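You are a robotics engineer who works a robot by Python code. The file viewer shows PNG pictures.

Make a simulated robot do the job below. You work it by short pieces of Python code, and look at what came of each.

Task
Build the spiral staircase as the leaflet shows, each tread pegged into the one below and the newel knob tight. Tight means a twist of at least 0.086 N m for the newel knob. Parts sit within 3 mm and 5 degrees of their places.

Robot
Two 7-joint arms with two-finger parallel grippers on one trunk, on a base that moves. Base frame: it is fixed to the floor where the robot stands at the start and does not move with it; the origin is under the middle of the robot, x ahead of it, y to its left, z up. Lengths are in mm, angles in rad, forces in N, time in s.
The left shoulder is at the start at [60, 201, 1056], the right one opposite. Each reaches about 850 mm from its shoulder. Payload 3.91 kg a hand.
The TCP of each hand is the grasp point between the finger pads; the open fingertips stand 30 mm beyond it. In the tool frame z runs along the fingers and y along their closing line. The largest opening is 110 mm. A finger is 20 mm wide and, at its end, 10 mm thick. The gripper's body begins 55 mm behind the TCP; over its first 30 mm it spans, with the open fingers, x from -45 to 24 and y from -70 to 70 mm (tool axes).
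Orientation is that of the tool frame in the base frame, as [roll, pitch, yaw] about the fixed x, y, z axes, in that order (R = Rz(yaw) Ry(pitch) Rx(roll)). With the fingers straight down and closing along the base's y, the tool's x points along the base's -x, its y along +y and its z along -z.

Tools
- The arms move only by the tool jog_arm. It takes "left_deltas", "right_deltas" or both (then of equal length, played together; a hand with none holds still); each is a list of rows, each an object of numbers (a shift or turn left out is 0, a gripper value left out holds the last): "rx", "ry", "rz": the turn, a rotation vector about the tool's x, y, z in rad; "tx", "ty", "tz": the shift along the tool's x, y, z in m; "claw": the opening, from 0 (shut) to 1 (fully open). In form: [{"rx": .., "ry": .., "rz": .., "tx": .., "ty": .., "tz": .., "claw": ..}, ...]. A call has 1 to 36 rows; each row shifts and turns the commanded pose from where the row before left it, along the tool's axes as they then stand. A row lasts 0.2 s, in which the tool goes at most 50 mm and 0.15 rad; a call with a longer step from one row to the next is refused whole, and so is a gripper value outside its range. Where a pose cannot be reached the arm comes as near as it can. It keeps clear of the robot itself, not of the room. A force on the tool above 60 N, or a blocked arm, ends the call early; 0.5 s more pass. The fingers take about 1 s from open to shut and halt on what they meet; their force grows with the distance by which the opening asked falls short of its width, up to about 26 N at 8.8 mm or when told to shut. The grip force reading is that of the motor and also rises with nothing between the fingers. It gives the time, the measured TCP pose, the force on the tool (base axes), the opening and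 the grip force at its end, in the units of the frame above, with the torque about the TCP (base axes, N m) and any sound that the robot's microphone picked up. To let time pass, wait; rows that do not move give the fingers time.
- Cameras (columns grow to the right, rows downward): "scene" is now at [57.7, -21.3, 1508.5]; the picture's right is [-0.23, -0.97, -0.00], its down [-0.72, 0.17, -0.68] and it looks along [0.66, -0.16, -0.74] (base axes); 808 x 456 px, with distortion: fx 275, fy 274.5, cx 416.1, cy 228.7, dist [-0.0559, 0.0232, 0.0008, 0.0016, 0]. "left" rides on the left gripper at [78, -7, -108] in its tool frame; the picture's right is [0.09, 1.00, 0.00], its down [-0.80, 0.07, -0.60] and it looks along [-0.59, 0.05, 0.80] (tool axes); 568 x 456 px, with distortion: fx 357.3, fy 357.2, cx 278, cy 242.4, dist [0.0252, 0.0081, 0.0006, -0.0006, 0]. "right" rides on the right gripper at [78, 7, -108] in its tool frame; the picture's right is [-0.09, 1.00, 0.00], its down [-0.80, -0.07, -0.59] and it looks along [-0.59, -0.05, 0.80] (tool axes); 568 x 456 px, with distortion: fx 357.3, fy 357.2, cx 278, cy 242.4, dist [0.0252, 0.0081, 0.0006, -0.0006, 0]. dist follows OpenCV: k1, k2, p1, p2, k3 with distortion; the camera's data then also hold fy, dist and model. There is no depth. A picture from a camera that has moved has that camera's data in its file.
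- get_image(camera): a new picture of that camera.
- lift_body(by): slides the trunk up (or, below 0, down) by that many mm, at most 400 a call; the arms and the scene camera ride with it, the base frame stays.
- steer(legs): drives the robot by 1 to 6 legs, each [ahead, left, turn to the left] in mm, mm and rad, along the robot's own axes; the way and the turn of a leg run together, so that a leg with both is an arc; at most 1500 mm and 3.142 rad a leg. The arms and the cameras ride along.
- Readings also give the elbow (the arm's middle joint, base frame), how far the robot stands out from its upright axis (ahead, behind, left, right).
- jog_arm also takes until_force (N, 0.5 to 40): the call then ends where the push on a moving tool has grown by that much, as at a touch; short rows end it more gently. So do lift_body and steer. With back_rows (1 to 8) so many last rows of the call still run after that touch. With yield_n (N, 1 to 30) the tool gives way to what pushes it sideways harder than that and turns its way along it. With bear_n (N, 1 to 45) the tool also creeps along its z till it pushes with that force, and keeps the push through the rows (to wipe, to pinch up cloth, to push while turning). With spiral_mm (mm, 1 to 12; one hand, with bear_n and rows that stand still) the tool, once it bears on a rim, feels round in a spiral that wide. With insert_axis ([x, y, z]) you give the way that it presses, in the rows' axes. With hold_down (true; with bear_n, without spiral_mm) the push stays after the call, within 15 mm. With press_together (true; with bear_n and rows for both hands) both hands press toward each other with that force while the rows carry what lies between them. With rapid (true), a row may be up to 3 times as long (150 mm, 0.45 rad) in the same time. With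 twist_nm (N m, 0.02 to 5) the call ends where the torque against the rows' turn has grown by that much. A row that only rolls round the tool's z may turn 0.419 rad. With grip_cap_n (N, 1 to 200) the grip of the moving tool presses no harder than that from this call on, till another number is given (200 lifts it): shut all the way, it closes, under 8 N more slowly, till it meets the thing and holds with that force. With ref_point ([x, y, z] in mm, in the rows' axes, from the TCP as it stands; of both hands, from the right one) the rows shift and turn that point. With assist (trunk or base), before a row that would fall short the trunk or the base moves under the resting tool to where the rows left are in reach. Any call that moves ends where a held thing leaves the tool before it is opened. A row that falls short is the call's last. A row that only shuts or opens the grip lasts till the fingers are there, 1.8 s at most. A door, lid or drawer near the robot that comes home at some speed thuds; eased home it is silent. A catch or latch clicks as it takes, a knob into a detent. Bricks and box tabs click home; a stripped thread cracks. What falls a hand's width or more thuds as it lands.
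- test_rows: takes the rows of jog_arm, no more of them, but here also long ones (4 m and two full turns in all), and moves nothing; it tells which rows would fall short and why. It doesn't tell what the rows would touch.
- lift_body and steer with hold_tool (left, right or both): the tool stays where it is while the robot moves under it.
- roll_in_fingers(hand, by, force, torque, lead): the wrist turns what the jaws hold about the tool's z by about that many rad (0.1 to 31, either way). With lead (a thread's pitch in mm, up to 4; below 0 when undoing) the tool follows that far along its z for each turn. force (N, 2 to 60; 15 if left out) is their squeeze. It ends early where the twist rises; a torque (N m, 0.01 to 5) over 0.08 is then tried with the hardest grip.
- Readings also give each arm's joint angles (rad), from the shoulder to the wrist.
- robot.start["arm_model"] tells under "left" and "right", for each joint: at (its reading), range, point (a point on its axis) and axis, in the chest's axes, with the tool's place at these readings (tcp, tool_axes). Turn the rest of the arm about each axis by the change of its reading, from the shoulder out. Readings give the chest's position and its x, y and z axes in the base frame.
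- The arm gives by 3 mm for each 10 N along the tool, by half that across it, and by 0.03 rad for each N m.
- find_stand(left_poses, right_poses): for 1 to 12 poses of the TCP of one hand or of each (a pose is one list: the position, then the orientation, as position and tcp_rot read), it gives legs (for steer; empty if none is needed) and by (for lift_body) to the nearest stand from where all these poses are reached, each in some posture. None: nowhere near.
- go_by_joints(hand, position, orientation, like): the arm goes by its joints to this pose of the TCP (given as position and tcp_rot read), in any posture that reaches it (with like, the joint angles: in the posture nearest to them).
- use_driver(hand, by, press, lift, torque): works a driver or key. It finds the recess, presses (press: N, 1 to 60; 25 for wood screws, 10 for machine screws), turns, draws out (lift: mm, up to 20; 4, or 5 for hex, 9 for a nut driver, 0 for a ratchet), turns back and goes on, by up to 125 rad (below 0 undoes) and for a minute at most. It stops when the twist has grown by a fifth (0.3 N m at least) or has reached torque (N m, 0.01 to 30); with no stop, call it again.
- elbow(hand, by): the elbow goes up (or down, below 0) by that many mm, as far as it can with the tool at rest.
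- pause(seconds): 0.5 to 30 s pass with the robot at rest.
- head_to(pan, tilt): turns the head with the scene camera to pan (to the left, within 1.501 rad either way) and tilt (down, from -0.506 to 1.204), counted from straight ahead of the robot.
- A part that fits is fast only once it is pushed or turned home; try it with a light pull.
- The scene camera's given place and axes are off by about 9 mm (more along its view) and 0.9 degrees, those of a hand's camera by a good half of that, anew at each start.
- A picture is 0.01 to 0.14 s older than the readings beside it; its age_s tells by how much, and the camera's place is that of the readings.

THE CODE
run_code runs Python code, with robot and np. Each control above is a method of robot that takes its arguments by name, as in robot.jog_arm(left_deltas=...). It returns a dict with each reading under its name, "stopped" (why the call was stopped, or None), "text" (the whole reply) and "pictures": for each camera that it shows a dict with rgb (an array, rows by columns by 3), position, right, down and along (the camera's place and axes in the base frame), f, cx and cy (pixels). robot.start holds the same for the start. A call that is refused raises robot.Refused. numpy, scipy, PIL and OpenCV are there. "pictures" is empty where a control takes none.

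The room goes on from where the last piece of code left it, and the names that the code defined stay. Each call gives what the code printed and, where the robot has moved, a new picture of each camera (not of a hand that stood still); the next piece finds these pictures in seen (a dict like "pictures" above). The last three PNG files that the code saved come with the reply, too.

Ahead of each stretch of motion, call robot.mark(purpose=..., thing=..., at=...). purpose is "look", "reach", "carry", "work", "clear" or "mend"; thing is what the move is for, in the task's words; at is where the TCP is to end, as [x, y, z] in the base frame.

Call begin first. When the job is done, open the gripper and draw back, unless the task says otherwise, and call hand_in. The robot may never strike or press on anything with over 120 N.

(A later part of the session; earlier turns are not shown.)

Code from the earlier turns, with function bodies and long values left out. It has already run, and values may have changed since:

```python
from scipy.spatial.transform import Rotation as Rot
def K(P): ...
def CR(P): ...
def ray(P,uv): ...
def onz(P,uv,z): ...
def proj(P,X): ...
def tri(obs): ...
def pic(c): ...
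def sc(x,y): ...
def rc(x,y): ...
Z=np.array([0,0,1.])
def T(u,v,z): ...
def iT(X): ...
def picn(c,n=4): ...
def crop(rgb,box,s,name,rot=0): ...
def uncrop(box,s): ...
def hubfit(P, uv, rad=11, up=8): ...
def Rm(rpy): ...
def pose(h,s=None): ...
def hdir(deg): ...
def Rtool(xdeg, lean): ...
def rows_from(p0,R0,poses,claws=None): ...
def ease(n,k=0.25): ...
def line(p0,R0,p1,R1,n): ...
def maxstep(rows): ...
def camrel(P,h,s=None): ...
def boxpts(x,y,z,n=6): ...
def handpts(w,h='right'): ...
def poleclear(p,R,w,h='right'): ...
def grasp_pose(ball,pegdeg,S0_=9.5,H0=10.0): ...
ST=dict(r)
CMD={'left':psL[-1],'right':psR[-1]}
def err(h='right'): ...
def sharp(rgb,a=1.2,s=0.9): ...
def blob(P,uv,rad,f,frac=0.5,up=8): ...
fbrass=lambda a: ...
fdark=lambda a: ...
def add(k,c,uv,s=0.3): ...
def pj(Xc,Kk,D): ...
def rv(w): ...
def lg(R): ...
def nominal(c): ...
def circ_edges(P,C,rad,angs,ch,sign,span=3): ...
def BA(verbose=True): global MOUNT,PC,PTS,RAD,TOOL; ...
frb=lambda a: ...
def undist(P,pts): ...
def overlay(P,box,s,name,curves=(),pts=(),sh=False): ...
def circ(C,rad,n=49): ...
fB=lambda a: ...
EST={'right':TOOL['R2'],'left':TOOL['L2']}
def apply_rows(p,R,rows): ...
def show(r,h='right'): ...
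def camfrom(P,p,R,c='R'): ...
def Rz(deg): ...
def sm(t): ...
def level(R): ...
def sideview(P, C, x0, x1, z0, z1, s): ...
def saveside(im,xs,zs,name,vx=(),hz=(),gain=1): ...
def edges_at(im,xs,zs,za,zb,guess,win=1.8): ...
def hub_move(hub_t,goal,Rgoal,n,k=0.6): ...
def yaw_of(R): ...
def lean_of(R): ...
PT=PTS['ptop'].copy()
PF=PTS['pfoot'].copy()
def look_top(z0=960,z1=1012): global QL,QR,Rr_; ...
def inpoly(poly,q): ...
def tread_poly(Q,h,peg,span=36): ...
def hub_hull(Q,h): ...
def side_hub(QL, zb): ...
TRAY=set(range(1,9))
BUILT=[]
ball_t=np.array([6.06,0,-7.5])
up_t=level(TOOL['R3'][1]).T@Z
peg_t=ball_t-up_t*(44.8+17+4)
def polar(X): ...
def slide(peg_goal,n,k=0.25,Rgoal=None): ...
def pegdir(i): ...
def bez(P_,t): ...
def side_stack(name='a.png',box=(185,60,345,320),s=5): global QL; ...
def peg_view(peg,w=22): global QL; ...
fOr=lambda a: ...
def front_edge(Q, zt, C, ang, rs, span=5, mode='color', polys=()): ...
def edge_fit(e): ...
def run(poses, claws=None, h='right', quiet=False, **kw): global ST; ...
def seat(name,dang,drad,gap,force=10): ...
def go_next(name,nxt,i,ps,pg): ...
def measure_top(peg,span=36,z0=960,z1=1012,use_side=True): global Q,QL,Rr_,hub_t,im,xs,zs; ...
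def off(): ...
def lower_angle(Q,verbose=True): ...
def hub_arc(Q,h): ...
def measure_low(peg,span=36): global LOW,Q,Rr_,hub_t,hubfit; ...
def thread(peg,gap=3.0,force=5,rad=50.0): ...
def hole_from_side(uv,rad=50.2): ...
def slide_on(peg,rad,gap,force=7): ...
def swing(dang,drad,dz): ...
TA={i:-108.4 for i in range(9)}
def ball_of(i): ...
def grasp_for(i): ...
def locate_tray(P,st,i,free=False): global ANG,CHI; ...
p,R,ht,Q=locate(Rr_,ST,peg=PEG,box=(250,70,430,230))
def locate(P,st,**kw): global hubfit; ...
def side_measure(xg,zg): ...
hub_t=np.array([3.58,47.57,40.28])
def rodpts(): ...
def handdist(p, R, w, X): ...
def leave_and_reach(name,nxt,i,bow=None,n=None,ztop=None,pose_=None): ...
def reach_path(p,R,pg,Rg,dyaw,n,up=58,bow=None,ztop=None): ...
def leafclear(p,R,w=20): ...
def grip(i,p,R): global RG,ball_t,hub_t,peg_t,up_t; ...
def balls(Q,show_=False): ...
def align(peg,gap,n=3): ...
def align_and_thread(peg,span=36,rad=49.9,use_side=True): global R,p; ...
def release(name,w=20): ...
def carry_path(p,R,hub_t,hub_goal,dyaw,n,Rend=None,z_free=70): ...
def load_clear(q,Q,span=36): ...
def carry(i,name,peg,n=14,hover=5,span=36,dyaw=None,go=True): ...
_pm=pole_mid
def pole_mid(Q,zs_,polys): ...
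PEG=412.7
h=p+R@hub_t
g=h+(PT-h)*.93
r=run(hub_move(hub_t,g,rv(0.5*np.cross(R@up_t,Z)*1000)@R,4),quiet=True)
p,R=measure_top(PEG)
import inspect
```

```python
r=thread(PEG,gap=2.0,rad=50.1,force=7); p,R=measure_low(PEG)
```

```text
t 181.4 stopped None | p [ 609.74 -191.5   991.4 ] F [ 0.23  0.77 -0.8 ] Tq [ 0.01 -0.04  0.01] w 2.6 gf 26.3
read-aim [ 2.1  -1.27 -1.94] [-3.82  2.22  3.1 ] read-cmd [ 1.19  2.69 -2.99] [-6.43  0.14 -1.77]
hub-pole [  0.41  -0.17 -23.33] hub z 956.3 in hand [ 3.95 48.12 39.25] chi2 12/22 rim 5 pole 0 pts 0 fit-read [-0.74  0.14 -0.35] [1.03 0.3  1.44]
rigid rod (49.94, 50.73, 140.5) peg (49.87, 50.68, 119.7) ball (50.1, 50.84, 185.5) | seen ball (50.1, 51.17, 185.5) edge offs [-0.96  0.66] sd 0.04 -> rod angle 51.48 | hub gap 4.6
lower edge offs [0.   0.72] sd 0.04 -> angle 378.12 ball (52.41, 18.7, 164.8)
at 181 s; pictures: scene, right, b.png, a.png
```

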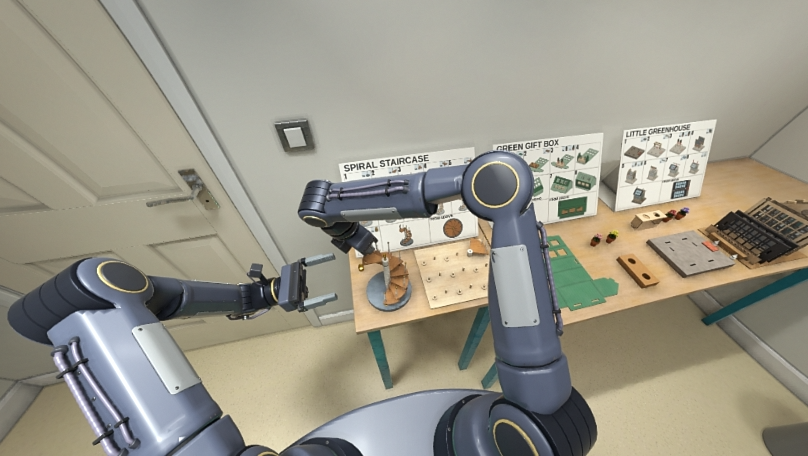

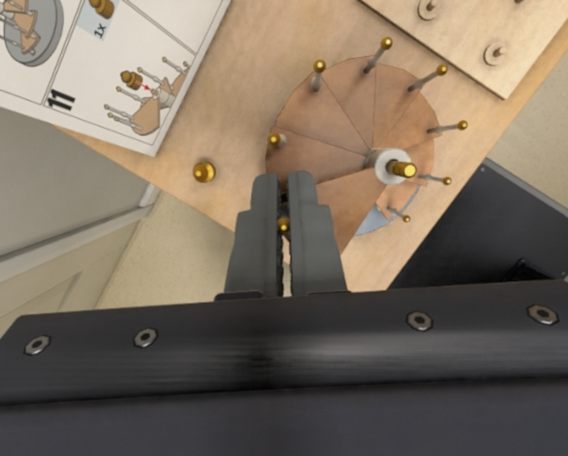

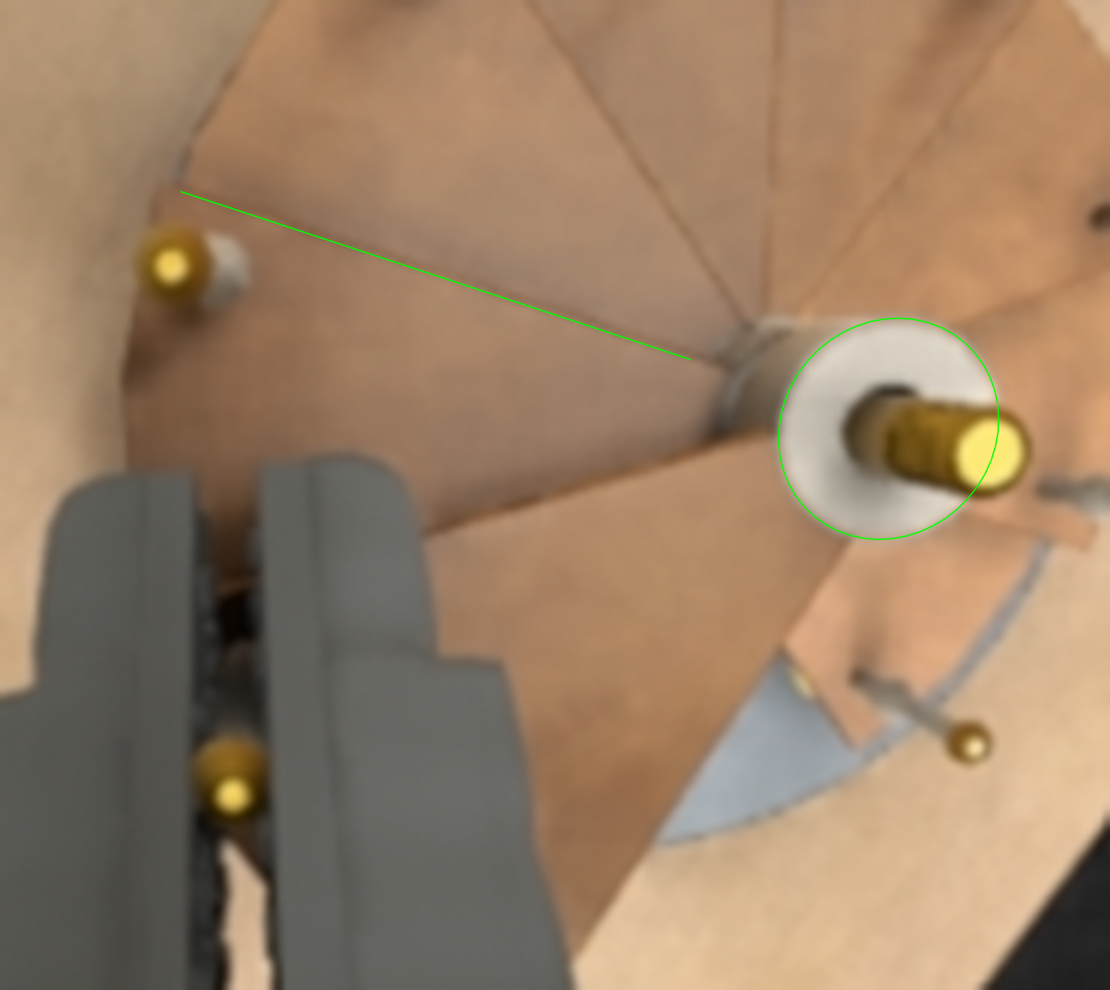

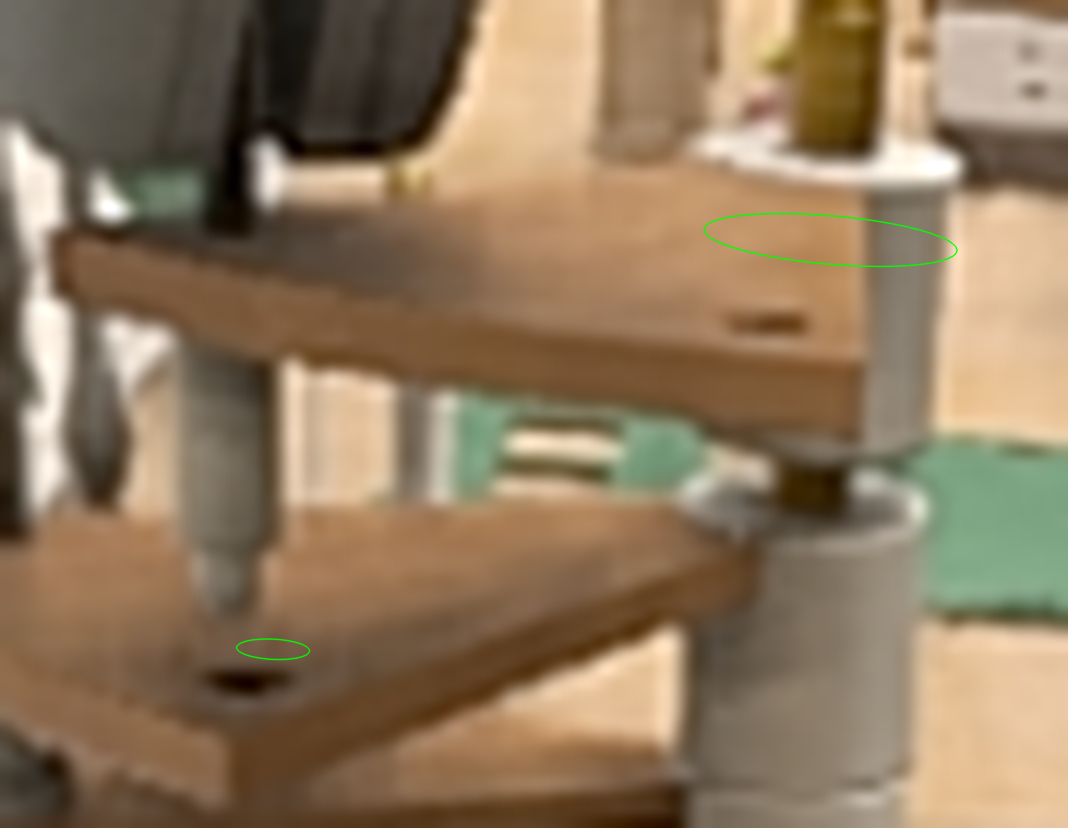

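```python
r=seat('eighth tread',1.7,0.3,LOW['gap']); p,R=measure_low(PEG); side_stack()
```

```text
t 183.8 stopped None | p [ 609.39 -190.56  985.7 ] F [1.36 0.02 5.3 ] Tq [-0.2   0.14  0.01] w 2.6 gf 26.0
sank by 5.4
hub-pole [ -0.11   0.72 -27.82] hub z 951.8 in hand [ 3.03 48.54 38.67] chi2 27/22 rim 5 pole 0 pts 0 fit-read [-1.05  0.47  0.33] [1.34 0.6  0.03]
rigid rod (50.44, 52.09, 135.5) peg (50.23, 51.99, 114.7) ball (50.88, 52.3, 180.5) | seen ball (50.91, 52.64, 180.5) edge offs [0.   0.65] sd 0.02 -> rod angle 52.83 | hub gap 0.1
lower edge offs [0.04 0.22] sd 0.04 -> angle 377.55 ball (50.09, 16.87, 164.8)
at 184 s; pictures: scene, right, b.png, a.png
```

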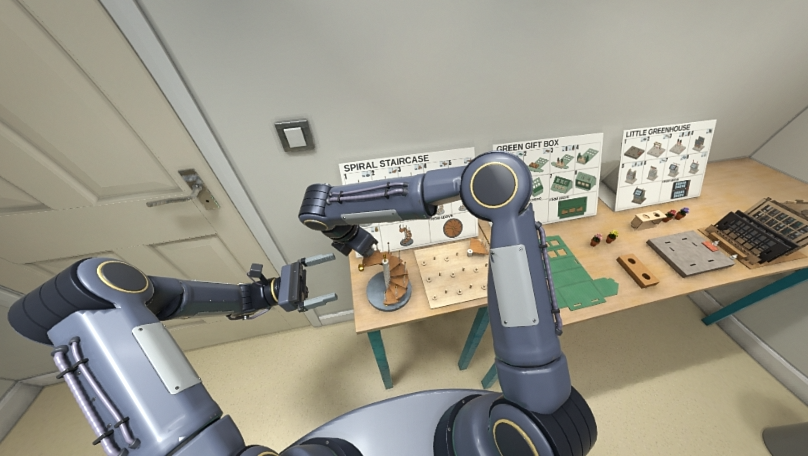

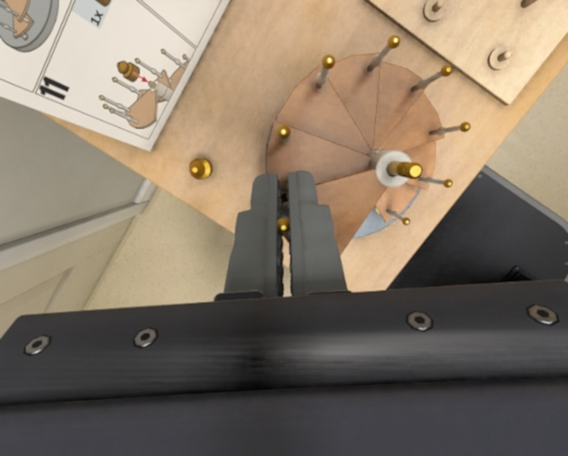

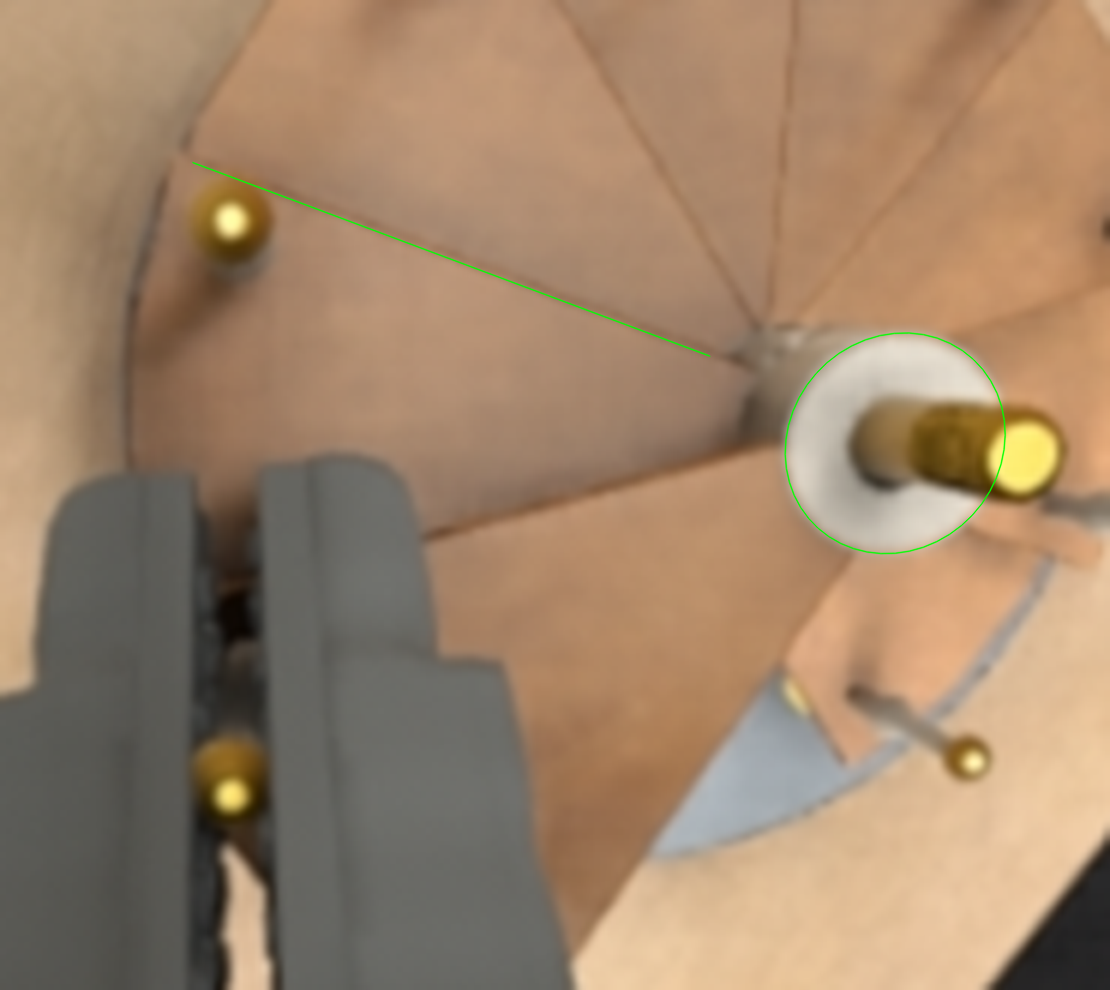

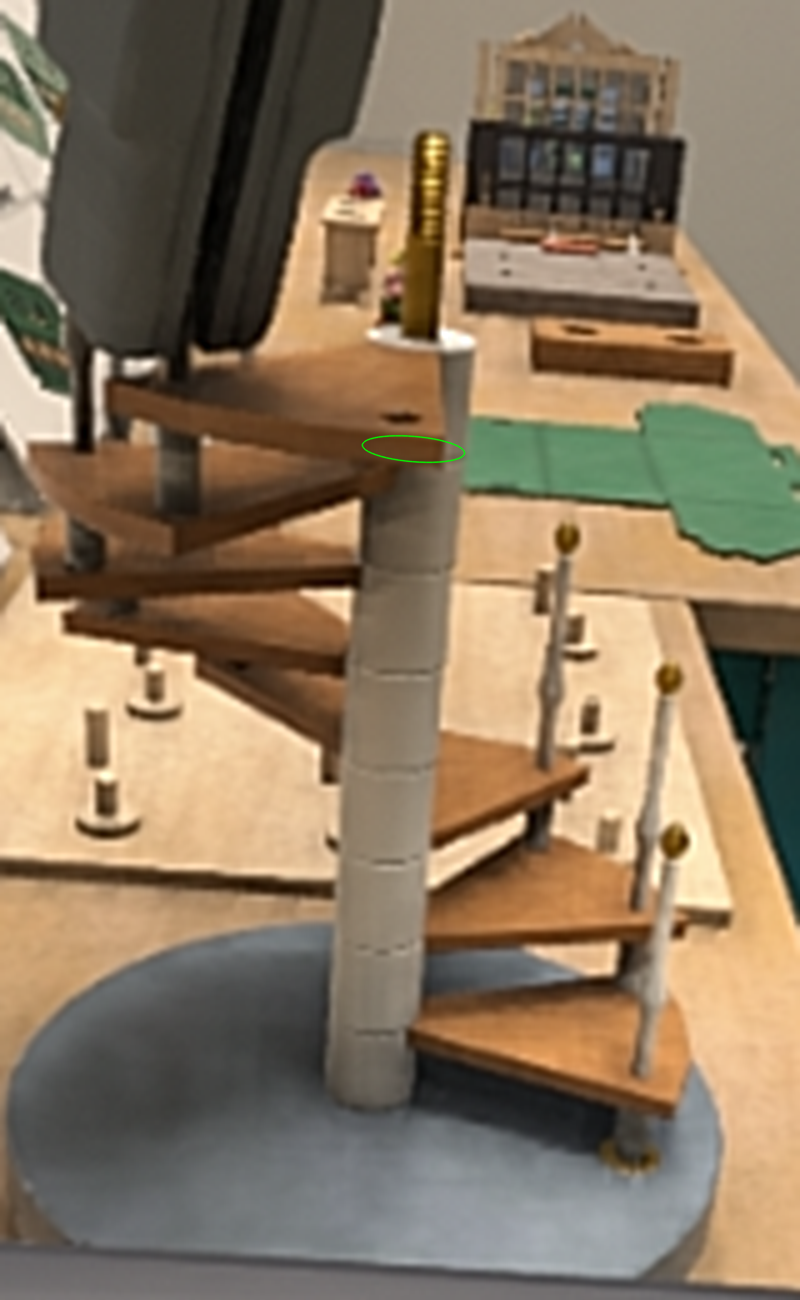

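```python
BUILT.append((np.r_[PF[:2],952.0],412.8))
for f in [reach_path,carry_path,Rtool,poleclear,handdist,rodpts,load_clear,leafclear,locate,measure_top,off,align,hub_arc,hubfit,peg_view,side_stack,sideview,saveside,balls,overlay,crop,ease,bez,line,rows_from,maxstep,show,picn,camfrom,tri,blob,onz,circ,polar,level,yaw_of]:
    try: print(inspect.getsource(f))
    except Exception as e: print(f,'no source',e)
print([k for k in PTS]); print(list(PC))
```

```text
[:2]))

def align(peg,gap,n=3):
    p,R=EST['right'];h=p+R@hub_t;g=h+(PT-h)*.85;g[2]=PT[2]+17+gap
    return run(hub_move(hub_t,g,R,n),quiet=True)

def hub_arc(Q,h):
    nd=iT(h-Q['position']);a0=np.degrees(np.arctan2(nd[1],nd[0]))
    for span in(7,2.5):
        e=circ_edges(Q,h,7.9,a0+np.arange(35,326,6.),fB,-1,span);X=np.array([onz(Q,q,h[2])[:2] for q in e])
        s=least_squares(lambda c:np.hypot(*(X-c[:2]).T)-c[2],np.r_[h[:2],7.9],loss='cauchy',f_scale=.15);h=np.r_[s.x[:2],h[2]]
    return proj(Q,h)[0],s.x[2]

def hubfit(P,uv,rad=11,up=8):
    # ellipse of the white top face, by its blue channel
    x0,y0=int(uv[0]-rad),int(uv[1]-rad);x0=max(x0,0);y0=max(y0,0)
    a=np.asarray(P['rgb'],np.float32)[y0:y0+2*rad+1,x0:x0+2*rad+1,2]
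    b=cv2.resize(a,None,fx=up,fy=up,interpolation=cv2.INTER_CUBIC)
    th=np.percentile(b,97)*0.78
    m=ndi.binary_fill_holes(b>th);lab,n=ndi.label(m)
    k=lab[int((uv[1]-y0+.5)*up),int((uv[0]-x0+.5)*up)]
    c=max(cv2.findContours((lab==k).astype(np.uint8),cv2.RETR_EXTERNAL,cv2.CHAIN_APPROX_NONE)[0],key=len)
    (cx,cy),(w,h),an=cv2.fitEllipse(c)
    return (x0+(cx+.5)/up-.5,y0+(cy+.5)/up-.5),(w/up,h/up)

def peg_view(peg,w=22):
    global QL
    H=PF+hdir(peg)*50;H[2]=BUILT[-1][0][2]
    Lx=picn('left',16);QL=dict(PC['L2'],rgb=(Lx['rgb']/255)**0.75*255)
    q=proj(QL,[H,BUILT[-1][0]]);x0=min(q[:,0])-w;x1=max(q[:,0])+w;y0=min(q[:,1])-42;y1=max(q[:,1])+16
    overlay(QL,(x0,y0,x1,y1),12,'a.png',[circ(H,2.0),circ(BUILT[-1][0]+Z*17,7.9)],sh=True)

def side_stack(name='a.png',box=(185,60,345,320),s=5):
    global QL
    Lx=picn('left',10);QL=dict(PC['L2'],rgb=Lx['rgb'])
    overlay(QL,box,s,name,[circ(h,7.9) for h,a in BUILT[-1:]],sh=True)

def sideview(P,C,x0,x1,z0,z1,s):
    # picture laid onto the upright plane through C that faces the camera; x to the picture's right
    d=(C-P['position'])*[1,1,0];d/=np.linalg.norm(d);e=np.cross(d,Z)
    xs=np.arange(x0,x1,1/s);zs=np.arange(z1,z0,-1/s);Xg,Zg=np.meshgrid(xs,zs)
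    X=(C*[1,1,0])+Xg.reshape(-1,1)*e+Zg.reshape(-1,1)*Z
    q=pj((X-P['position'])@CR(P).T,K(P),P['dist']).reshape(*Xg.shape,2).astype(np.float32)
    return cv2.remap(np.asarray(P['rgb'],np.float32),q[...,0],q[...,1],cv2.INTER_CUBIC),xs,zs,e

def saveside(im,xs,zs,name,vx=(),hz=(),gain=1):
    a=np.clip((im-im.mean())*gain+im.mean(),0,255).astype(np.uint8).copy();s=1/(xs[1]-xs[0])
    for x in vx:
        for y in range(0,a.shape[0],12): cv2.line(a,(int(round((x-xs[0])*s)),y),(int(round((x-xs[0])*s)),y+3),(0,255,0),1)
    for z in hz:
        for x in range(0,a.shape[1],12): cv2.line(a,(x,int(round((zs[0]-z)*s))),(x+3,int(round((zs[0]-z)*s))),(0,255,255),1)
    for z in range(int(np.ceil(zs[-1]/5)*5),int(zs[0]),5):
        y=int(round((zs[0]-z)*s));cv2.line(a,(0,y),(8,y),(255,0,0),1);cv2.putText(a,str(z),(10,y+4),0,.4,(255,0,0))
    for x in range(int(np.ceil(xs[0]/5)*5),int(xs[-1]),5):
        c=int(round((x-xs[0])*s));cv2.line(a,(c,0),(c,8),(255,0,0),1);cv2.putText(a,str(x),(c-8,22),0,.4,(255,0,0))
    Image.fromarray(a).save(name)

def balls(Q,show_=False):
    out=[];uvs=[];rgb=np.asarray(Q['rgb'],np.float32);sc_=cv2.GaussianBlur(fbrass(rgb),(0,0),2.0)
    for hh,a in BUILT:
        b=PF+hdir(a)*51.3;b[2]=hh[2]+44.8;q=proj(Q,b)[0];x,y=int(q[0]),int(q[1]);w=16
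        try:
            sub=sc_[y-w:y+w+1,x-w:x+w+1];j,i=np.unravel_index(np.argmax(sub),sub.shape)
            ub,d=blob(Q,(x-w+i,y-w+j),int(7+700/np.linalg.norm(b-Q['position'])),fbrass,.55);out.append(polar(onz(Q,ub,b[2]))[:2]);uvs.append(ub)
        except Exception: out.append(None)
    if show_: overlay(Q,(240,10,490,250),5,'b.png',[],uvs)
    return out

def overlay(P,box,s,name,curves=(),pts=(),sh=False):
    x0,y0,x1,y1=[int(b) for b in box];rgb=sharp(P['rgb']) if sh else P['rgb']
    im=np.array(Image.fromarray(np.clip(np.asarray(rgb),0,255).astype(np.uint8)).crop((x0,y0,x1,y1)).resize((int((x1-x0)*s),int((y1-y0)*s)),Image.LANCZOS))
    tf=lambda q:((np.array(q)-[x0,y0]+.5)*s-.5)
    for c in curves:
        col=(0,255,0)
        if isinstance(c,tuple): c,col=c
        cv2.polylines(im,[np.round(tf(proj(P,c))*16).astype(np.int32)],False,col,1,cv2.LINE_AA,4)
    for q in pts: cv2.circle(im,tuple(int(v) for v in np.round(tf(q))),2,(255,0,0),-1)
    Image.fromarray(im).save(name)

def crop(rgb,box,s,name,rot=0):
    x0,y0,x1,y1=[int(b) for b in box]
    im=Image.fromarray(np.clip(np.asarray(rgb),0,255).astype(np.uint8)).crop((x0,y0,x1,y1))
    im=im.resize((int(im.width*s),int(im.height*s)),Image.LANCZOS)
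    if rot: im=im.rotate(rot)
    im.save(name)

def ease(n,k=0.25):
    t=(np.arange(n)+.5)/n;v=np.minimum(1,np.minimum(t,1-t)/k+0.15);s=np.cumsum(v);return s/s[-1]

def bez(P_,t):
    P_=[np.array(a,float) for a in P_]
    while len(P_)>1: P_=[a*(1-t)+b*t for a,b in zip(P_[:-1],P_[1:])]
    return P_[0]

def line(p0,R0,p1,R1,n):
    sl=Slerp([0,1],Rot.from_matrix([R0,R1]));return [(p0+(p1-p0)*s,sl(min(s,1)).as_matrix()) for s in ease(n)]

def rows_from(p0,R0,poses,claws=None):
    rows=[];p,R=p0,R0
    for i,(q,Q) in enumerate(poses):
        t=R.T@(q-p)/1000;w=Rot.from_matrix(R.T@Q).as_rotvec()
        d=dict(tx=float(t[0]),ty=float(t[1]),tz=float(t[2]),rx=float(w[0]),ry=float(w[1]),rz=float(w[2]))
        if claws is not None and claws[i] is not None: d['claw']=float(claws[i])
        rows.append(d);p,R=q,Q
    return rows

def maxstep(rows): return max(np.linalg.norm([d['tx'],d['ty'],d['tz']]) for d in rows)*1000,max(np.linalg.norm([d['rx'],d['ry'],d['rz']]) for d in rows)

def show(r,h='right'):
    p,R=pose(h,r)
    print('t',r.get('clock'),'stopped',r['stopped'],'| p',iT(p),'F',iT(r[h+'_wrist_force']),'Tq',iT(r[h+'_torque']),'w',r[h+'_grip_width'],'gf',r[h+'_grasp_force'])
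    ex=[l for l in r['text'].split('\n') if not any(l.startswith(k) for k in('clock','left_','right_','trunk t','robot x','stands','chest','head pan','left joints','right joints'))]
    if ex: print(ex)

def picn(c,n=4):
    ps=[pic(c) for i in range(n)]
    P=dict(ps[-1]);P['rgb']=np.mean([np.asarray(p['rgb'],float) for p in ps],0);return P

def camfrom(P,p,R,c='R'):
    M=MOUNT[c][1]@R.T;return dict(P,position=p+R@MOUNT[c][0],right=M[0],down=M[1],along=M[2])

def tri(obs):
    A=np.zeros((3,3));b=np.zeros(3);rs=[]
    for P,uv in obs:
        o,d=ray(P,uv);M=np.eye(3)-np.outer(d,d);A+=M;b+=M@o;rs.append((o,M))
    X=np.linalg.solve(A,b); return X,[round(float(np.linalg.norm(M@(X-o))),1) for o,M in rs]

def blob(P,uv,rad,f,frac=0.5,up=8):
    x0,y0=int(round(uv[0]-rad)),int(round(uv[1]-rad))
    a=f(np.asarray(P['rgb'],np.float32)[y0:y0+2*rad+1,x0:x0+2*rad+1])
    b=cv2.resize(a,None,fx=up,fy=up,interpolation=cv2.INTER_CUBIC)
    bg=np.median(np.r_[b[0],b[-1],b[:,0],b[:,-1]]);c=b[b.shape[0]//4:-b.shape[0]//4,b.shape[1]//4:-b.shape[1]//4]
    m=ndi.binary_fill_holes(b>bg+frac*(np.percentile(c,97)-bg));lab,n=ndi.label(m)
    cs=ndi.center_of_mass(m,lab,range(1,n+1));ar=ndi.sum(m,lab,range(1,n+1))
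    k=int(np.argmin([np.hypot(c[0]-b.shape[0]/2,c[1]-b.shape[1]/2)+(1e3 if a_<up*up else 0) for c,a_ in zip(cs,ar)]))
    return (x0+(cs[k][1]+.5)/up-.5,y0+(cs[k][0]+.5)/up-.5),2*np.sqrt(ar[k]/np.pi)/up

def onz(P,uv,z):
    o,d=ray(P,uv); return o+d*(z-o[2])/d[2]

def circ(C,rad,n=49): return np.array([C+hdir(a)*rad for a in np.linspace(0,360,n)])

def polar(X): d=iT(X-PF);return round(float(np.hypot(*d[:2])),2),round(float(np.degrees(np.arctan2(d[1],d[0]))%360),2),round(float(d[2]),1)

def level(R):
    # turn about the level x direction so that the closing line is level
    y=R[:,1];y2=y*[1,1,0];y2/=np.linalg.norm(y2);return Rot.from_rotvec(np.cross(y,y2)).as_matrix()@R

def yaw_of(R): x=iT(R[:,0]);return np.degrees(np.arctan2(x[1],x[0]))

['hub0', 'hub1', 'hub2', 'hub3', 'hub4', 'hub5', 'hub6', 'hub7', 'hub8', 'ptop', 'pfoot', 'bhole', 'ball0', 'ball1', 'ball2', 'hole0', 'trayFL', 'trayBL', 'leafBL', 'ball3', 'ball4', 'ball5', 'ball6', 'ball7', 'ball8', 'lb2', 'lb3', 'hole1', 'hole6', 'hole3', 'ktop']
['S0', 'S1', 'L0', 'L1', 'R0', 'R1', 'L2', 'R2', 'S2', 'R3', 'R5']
at 184 s; pictures: none, as the robot has not moved
```

```python
for k in ['hub8','ball8','lb2','lb3','ktop']: print(k,iT(PTS[k]))
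for k in PC:
    q=proj(PC[k],PTS['hub8'])[0];print(k,q,np.linalg.norm(PC[k]['position']-PTS['hub8']).round(),iT(PC[k]['position']))
S=picn('scene',10);q=proj(S,PTS['hub8'])[0];print(q)
crop(sharp(S['rgb']),(q[0]-50,q[1]-50,q[0]+50,q[1]+50),9,'a.png')
for k,n in(('R3','b.png'),('R5','c.png')):
    q=proj(PC[k],PTS['hub8'])[0]
    overlay(PC[k],(q[0]-90,q[1]-90,q[0]+90,q[1]+90),5,n,[circ(PTS['hub8'],8)])
```

```text
hub8 [ 648.41 -509.66  826.79]
ball8 [ 632.78 -557.23  871.76]
lb2 [ 649.95 -560.06  871.64]
lb3 [ 667.09 -556.47  871.51]
ktop [ 679.29 -163.01  824.  ]
S0 [445.28 204.28] 1034.0 [  42.14  -34.75 1517.39]
S1 [469.37 250.52] 896.0 [ 160.06 -215.37 1517.57]
L0 [ -7.15 307.43] 652.0 [ 360.9   -42.53 1179.9 ]
L1 [-107.82  152.55] 547.0 [ 467.83 -133.16 1180.33]
R0 [266.88 324.39] 622.0 [ 217.94 -313.57 1230.76]
R1 [240.13 211.77] 477.0 [ 406.61 -433.99 1231.38]
L2 [223.07 171.56] 584.0 [ 579.79   42.69 1003.35]
R2 [297.75 434.44] 292.0 [ 496.1  -384.37 1042.43]
S2 [469.58 250.46] 896.0 [ 160.83 -214.15 1517.41]
R3 [305.55 506.96] 259.0 [ 490.61 -384.27  990.02]
R5 [546.98 309.11] 489.0 [ 555.32 -199.75 1192.85]
[471.25 249.58]
at 184 s; pictures: a.png, b.png, c.png
```

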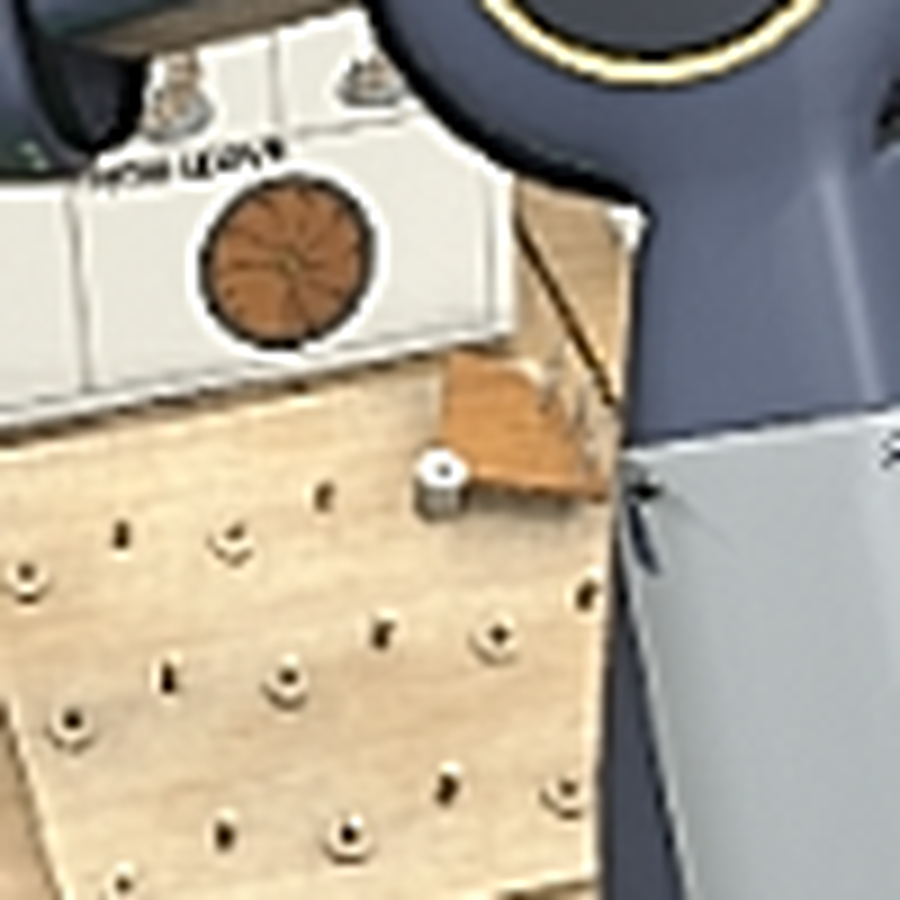

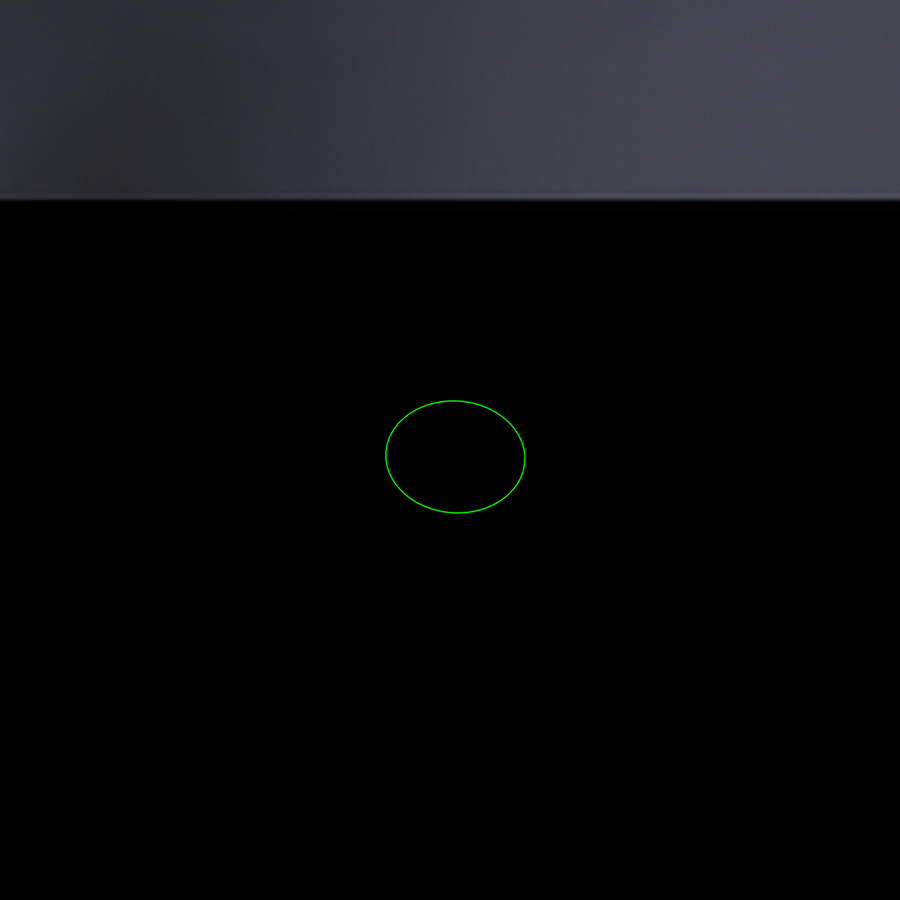

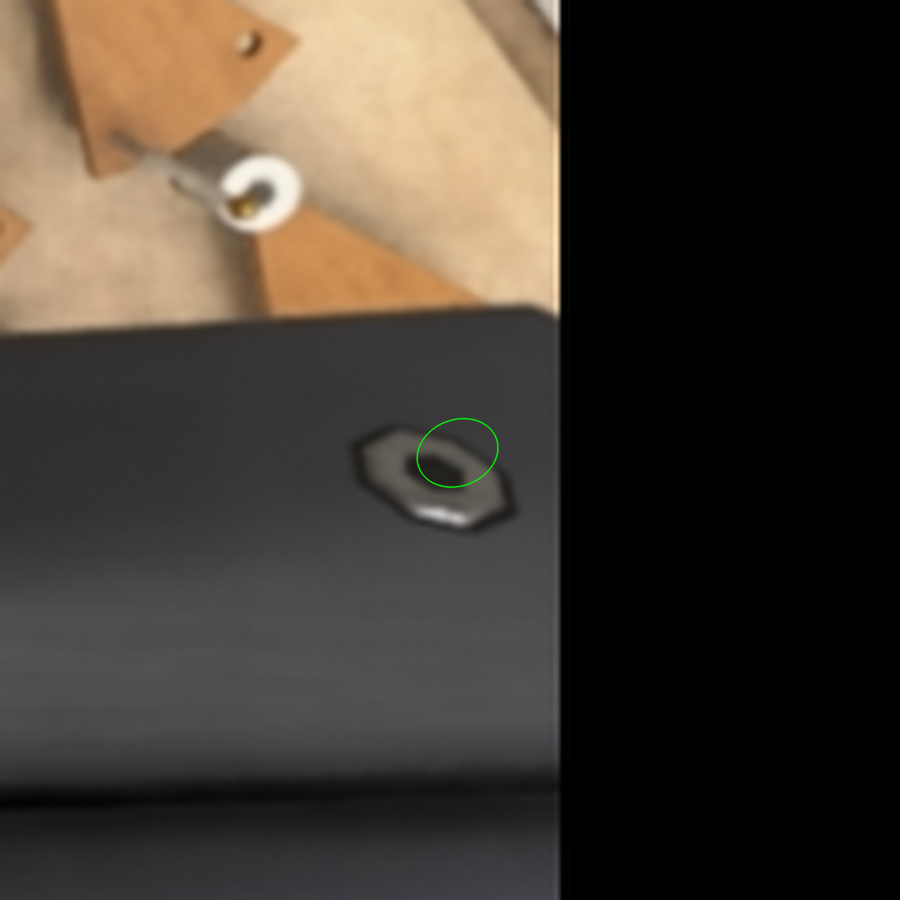

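```python
H8=PTS['hub8'];q=proj(PC['R1'],H8)[0]
wed=lambda h,a,span:np.array([h+hdir(a-6.3)*8]+[h+hdir(b)*58 for b in np.linspace(a-6.3,a+span+6.3,12)]+[h+hdir(a+span+6.3)*8])
overlay(PC['R1'],(q[0]-30,q[1]-70,q[0]+70,q[1]+30),10,'a.png',[circ(H8,8),wed(H8,-108.4,72)],sh=True)
print(ST['right_joint angles'],CMD['right'],EST['right'])
```

```text
[-0.272, 0.93, 0.604, 1.445, -1.124, 1.454, -1.037] (array([637.26, -13.91, 985.01]), array([[ 0.75, -0.59,  0.3 ],
       [-0.54, -0.81, -0.22],
       [ 0.37, -0.  , -0.93]])) (array([637.26, -10.75, 986.03]), array([[ 0.75, -0.59,  0.3 ],
       [-0.54, -0.81, -0.23],
       [ 0.38,  0.01, -0.93]]))
at 184 s; pictures: a.png
```

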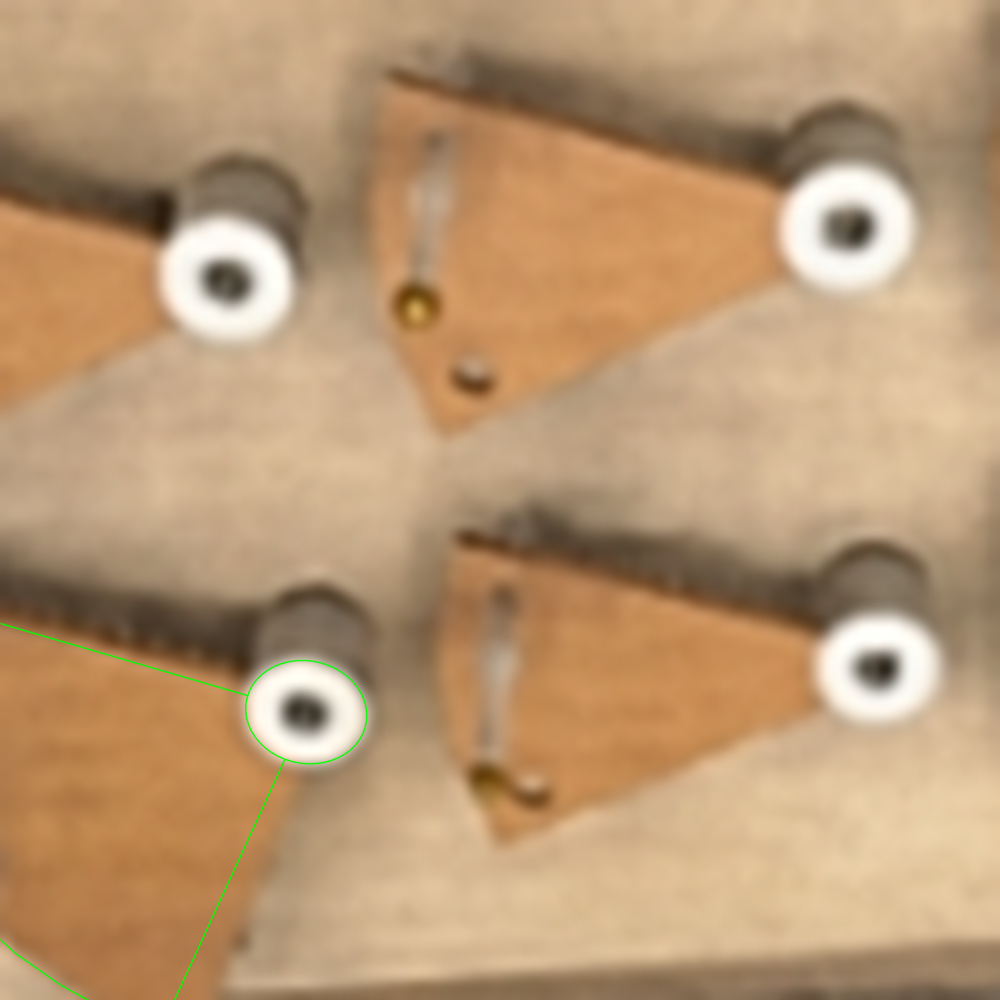

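```python
XL=-108.4+38+180
Rg=Rtool(XL,0);pg=H8+hdir(XL)*6+Z*17
p,R=EST['right'];R=CMD['right'][1]
dy=(yaw_of(Rg)-yaw_of(R))%360;print(yaw_of(R),dy)
n=int(np.ceil(np.radians(dy)/0.122))
ps=reach_path(p,R,pg,Rg,dy,n,ztop=1075)
rows=rows_from(p,R,ps);print(len(rows),maxstep(rows))
print('pole',[round(poleclear(q,Q,26)) for q,Q in ps]);print('rods',[round(handdist(q,Q,26,rodpts())) for q,Q in ps]);print('leaf',[round(leafclear(q,Q,32)) for q,Q in ps])
print([tuple(iT(q).round()) for q,Q in ps][::3])
print(robot.test_rows(right_deltas=rows)['text'])
print(ST['text'])
```

```text
-52.261179269459966 161.86117926945997
32 (np.float64(30.000000000240394), np.float64(0.13319100819104446))
pole [17, 18, 39, 41, 43, 47, 56, 64, 69, 74, 85, 101, 118, 138, 154, 170, 185, 196, 208, 219, 221, 213, 205, 198, 193, 188, 183, 181, 180, 180, 180, 180]
rods [13, 13, 19, 23, 25, 31, 37, 47, 55, 67, 75, 87, 97, 110, 122, 134, 147, 160, 172, 181, 190, 192, 182, 173, 163, 154, 146, 140, 134, 130, 129, 129]
leaf [167, 178, 194, 196, 198, 200, 201, 203, 204, 205, 206, 200, 192, 183, 175, 167, 159, 151, 144, 137, 130, 124, 118, 110, 103, 96, 88, 80, 70, 61, 53, 50]
[(np.float64(608.0), np.float64(-190.0), np.float64(993.0)), (np.float64(609.0), np.float64(-193.0), np.float64(1049.0)), (np.float64(613.0), np.float64(-232.0), np.float64(1059.0)), (np.float64(621.0), np.float64(-295.0), np.float64(1060.0)), (np.float64(629.0), np.float64(-364.0), np.float64(1053.0)), (np.float64(637.0), np.float64(-425.0), np.float64(1037.0)), (np.float64(642.0), np.float64(-469.0), np.float64(1012.0)), (np.float64(645.0), np.float64(-494.0), np.float64(979.0)), (np.float64(646.0), np.float64(-503.0), np.float64(942.0)), (np.float64(646.0), np.float64(-504.0), np.float64(900.0)), (np.float64(646.0), np.float64(-504.0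), np.float64(850.0))]
right hand would fall short: row 17, 18, 19, 20, 21, 22, 23, 24, 25, 26, 27 (row 17: joint 7 at its end (1 is at the shoulder); short by 17.0 mm and 0.122 rad; another posture of the arm reaches the last pose; with assist the robot looks for a place from which the rows are in reach)
clock: 183.8
left_position: [573.2, 88.8, 939.2]
left_tcp_rot: [-0.011, -1.427, 1.864]
left_wrist_force: [-0.4, -1.1, -0.3]
left_torque: [0.0, -0.02, 0.0]
left_grip_width: 109.9
left_grasp_force: 0.1
left_joint angles: [0.41, 1.016, 0.04, 1.635, 1.115, 1.538, 0.461]
left_elbow: [365.9, 290.4, 1185.3]
right_position: [638.4, -10.9, 985.7]
right_tcp_rot: [3.132, -0.389, -0.625]
right_wrist_force: [1.3, 0.4, 5.3]
right_torque: [-0.23, 0.08, 0.01]
right_grip_width: 2.6
right_grasp_force: 26.0
right_joint angles: [-0.272, 0.93, 0.604, 1.445, -1.124, 1.454, -1.037]
right_elbow: [523.3, -261.5, 1270.7]
right joints allow a turn about the tool's z of: [5.411, -1.92]
trunk travel left (down, up): [-501.0, 89.0]
robot x, y, heading: [161.3, -156.3, 0.286]
stands out: [545.0, 287.0, 441.0, 288.0]
chest position: [160.9, -152.4, 1057.1]
chest axes: [[0.96, 0.2801, -0.0022], [-0.2801, 0.96, -0.0009], [0.0019, 0.0014, 1.0]]
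head pan, tilt: [-0.237, 0.827]
at 184 s; pictures: scene
```

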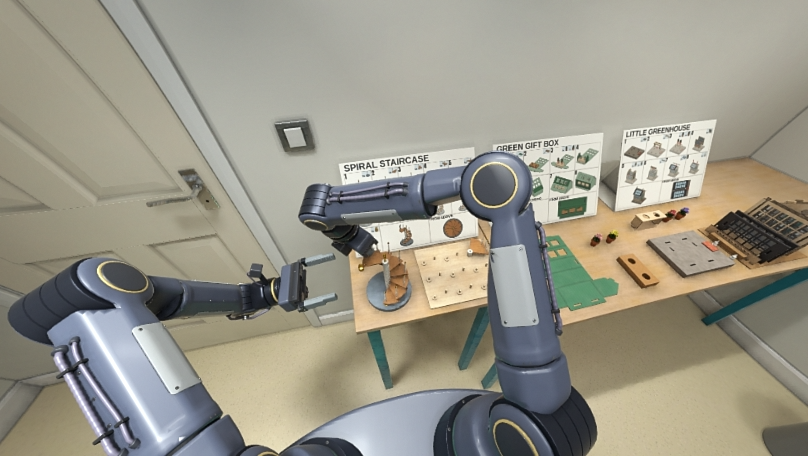

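```python
dy=dy-360 if dy>0 else dy
n=26
ps=reach_path(p,R,pg,Rg,dy,n,ztop=1075)
rows=rows_from(p,R,ps);print(dy,len(rows),maxstep(rows))
print('pole',[round(poleclear(q,Q,26)) for q,Q in ps]);print('rods',[round(handdist(q,Q,26,rodpts())) for q,Q in ps]);print('leaf',[round(leafclear(q,Q,32)) for q,Q in ps])
print(robot.test_rows(right_deltas=rows)['text'])
```

```text
-198.13882073054003 34 (np.float64(30.000000000240394), np.float64(0.14990946418259252))
pole [17, 18, 39, 42, 43, 45, 47, 51, 58, 67, 79, 93, 108, 123, 139, 156, 170, 181, 188, 195, 202, 209, 217, 214, 204, 195, 190, 186, 183, 181, 180, 180, 180, 180]
rods [13, 13, 19, 22, 25, 32, 44, 52, 65, 74, 83, 88, 94, 102, 112, 123, 135, 147, 158, 166, 174, 179, 182, 187, 185, 172, 161, 153, 146, 140, 134, 130, 129, 129]
leaf [167, 178, 194, 196, 197, 197, 198, 197, 195, 193, 191, 189, 188, 186, 184, 183, 181, 180, 173, 165, 151, 139, 128, 118, 110, 104, 99, 94, 88, 80, 70, 61, 53, 50]
every row is in reach
at 184 s; pictures: scene
```

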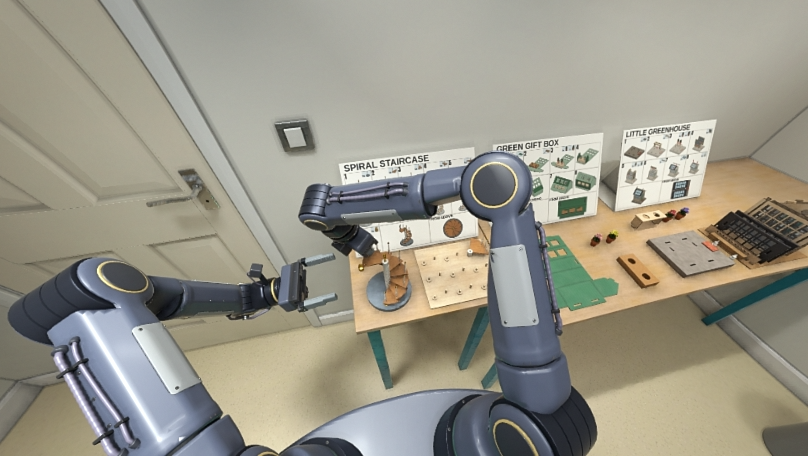

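```python
p,R=EST['right'];R=CMD['right'][1];EST['right']=(p,R)
ps=reach_path(p,R,pg,Rg,dy,28,ztop=1075)[:-5]+[(pg+Z*d,Rg) for d in(54,36,24,20)]
print(len(ps),maxstep(rows_from(p,R,ps)))
r=release('eighth tread')
robot.mark(purpose='reach',thing='landing',at=[float(x) for x in pg])
cl=[None]*len(ps);cl[12]=32/110
r=run(ps,cl);print(r['right_joint angles']);side_stack()
P8=picn('right',8);p,R=pose('right');Q=camfrom(P8,p,R)
overlay(Q,(150,90,420,330),4,'b.png',[circ(H8,8),wed(H8,-108.4,76)]+[circ(PTS[k],2.4) for k in('ball8','lb2','lb3')])
```

```text
35 (np.float64(30.000000000240394), np.float64(0.13910932808637805))
t 192.5 stopped None | p [ 644.66 -505.19  863.4 ] F [0.62 0.34 0.1 ] Tq [ 0.01 -0.01 -0.02] w 31.7 gf 0.0
read-aim [-1.73 -1.18 -0.39] [-0.68 -4.05 -2.88] read-cmd [-0.84  1.86 -1.6 ] [-0.68 -4.05 -2.88]
[0.209, 0.777, 0.009, 1.454, -0.456, 0.885, 1.312]
at 193 s; pictures: scene, right, a.png, b.png
```

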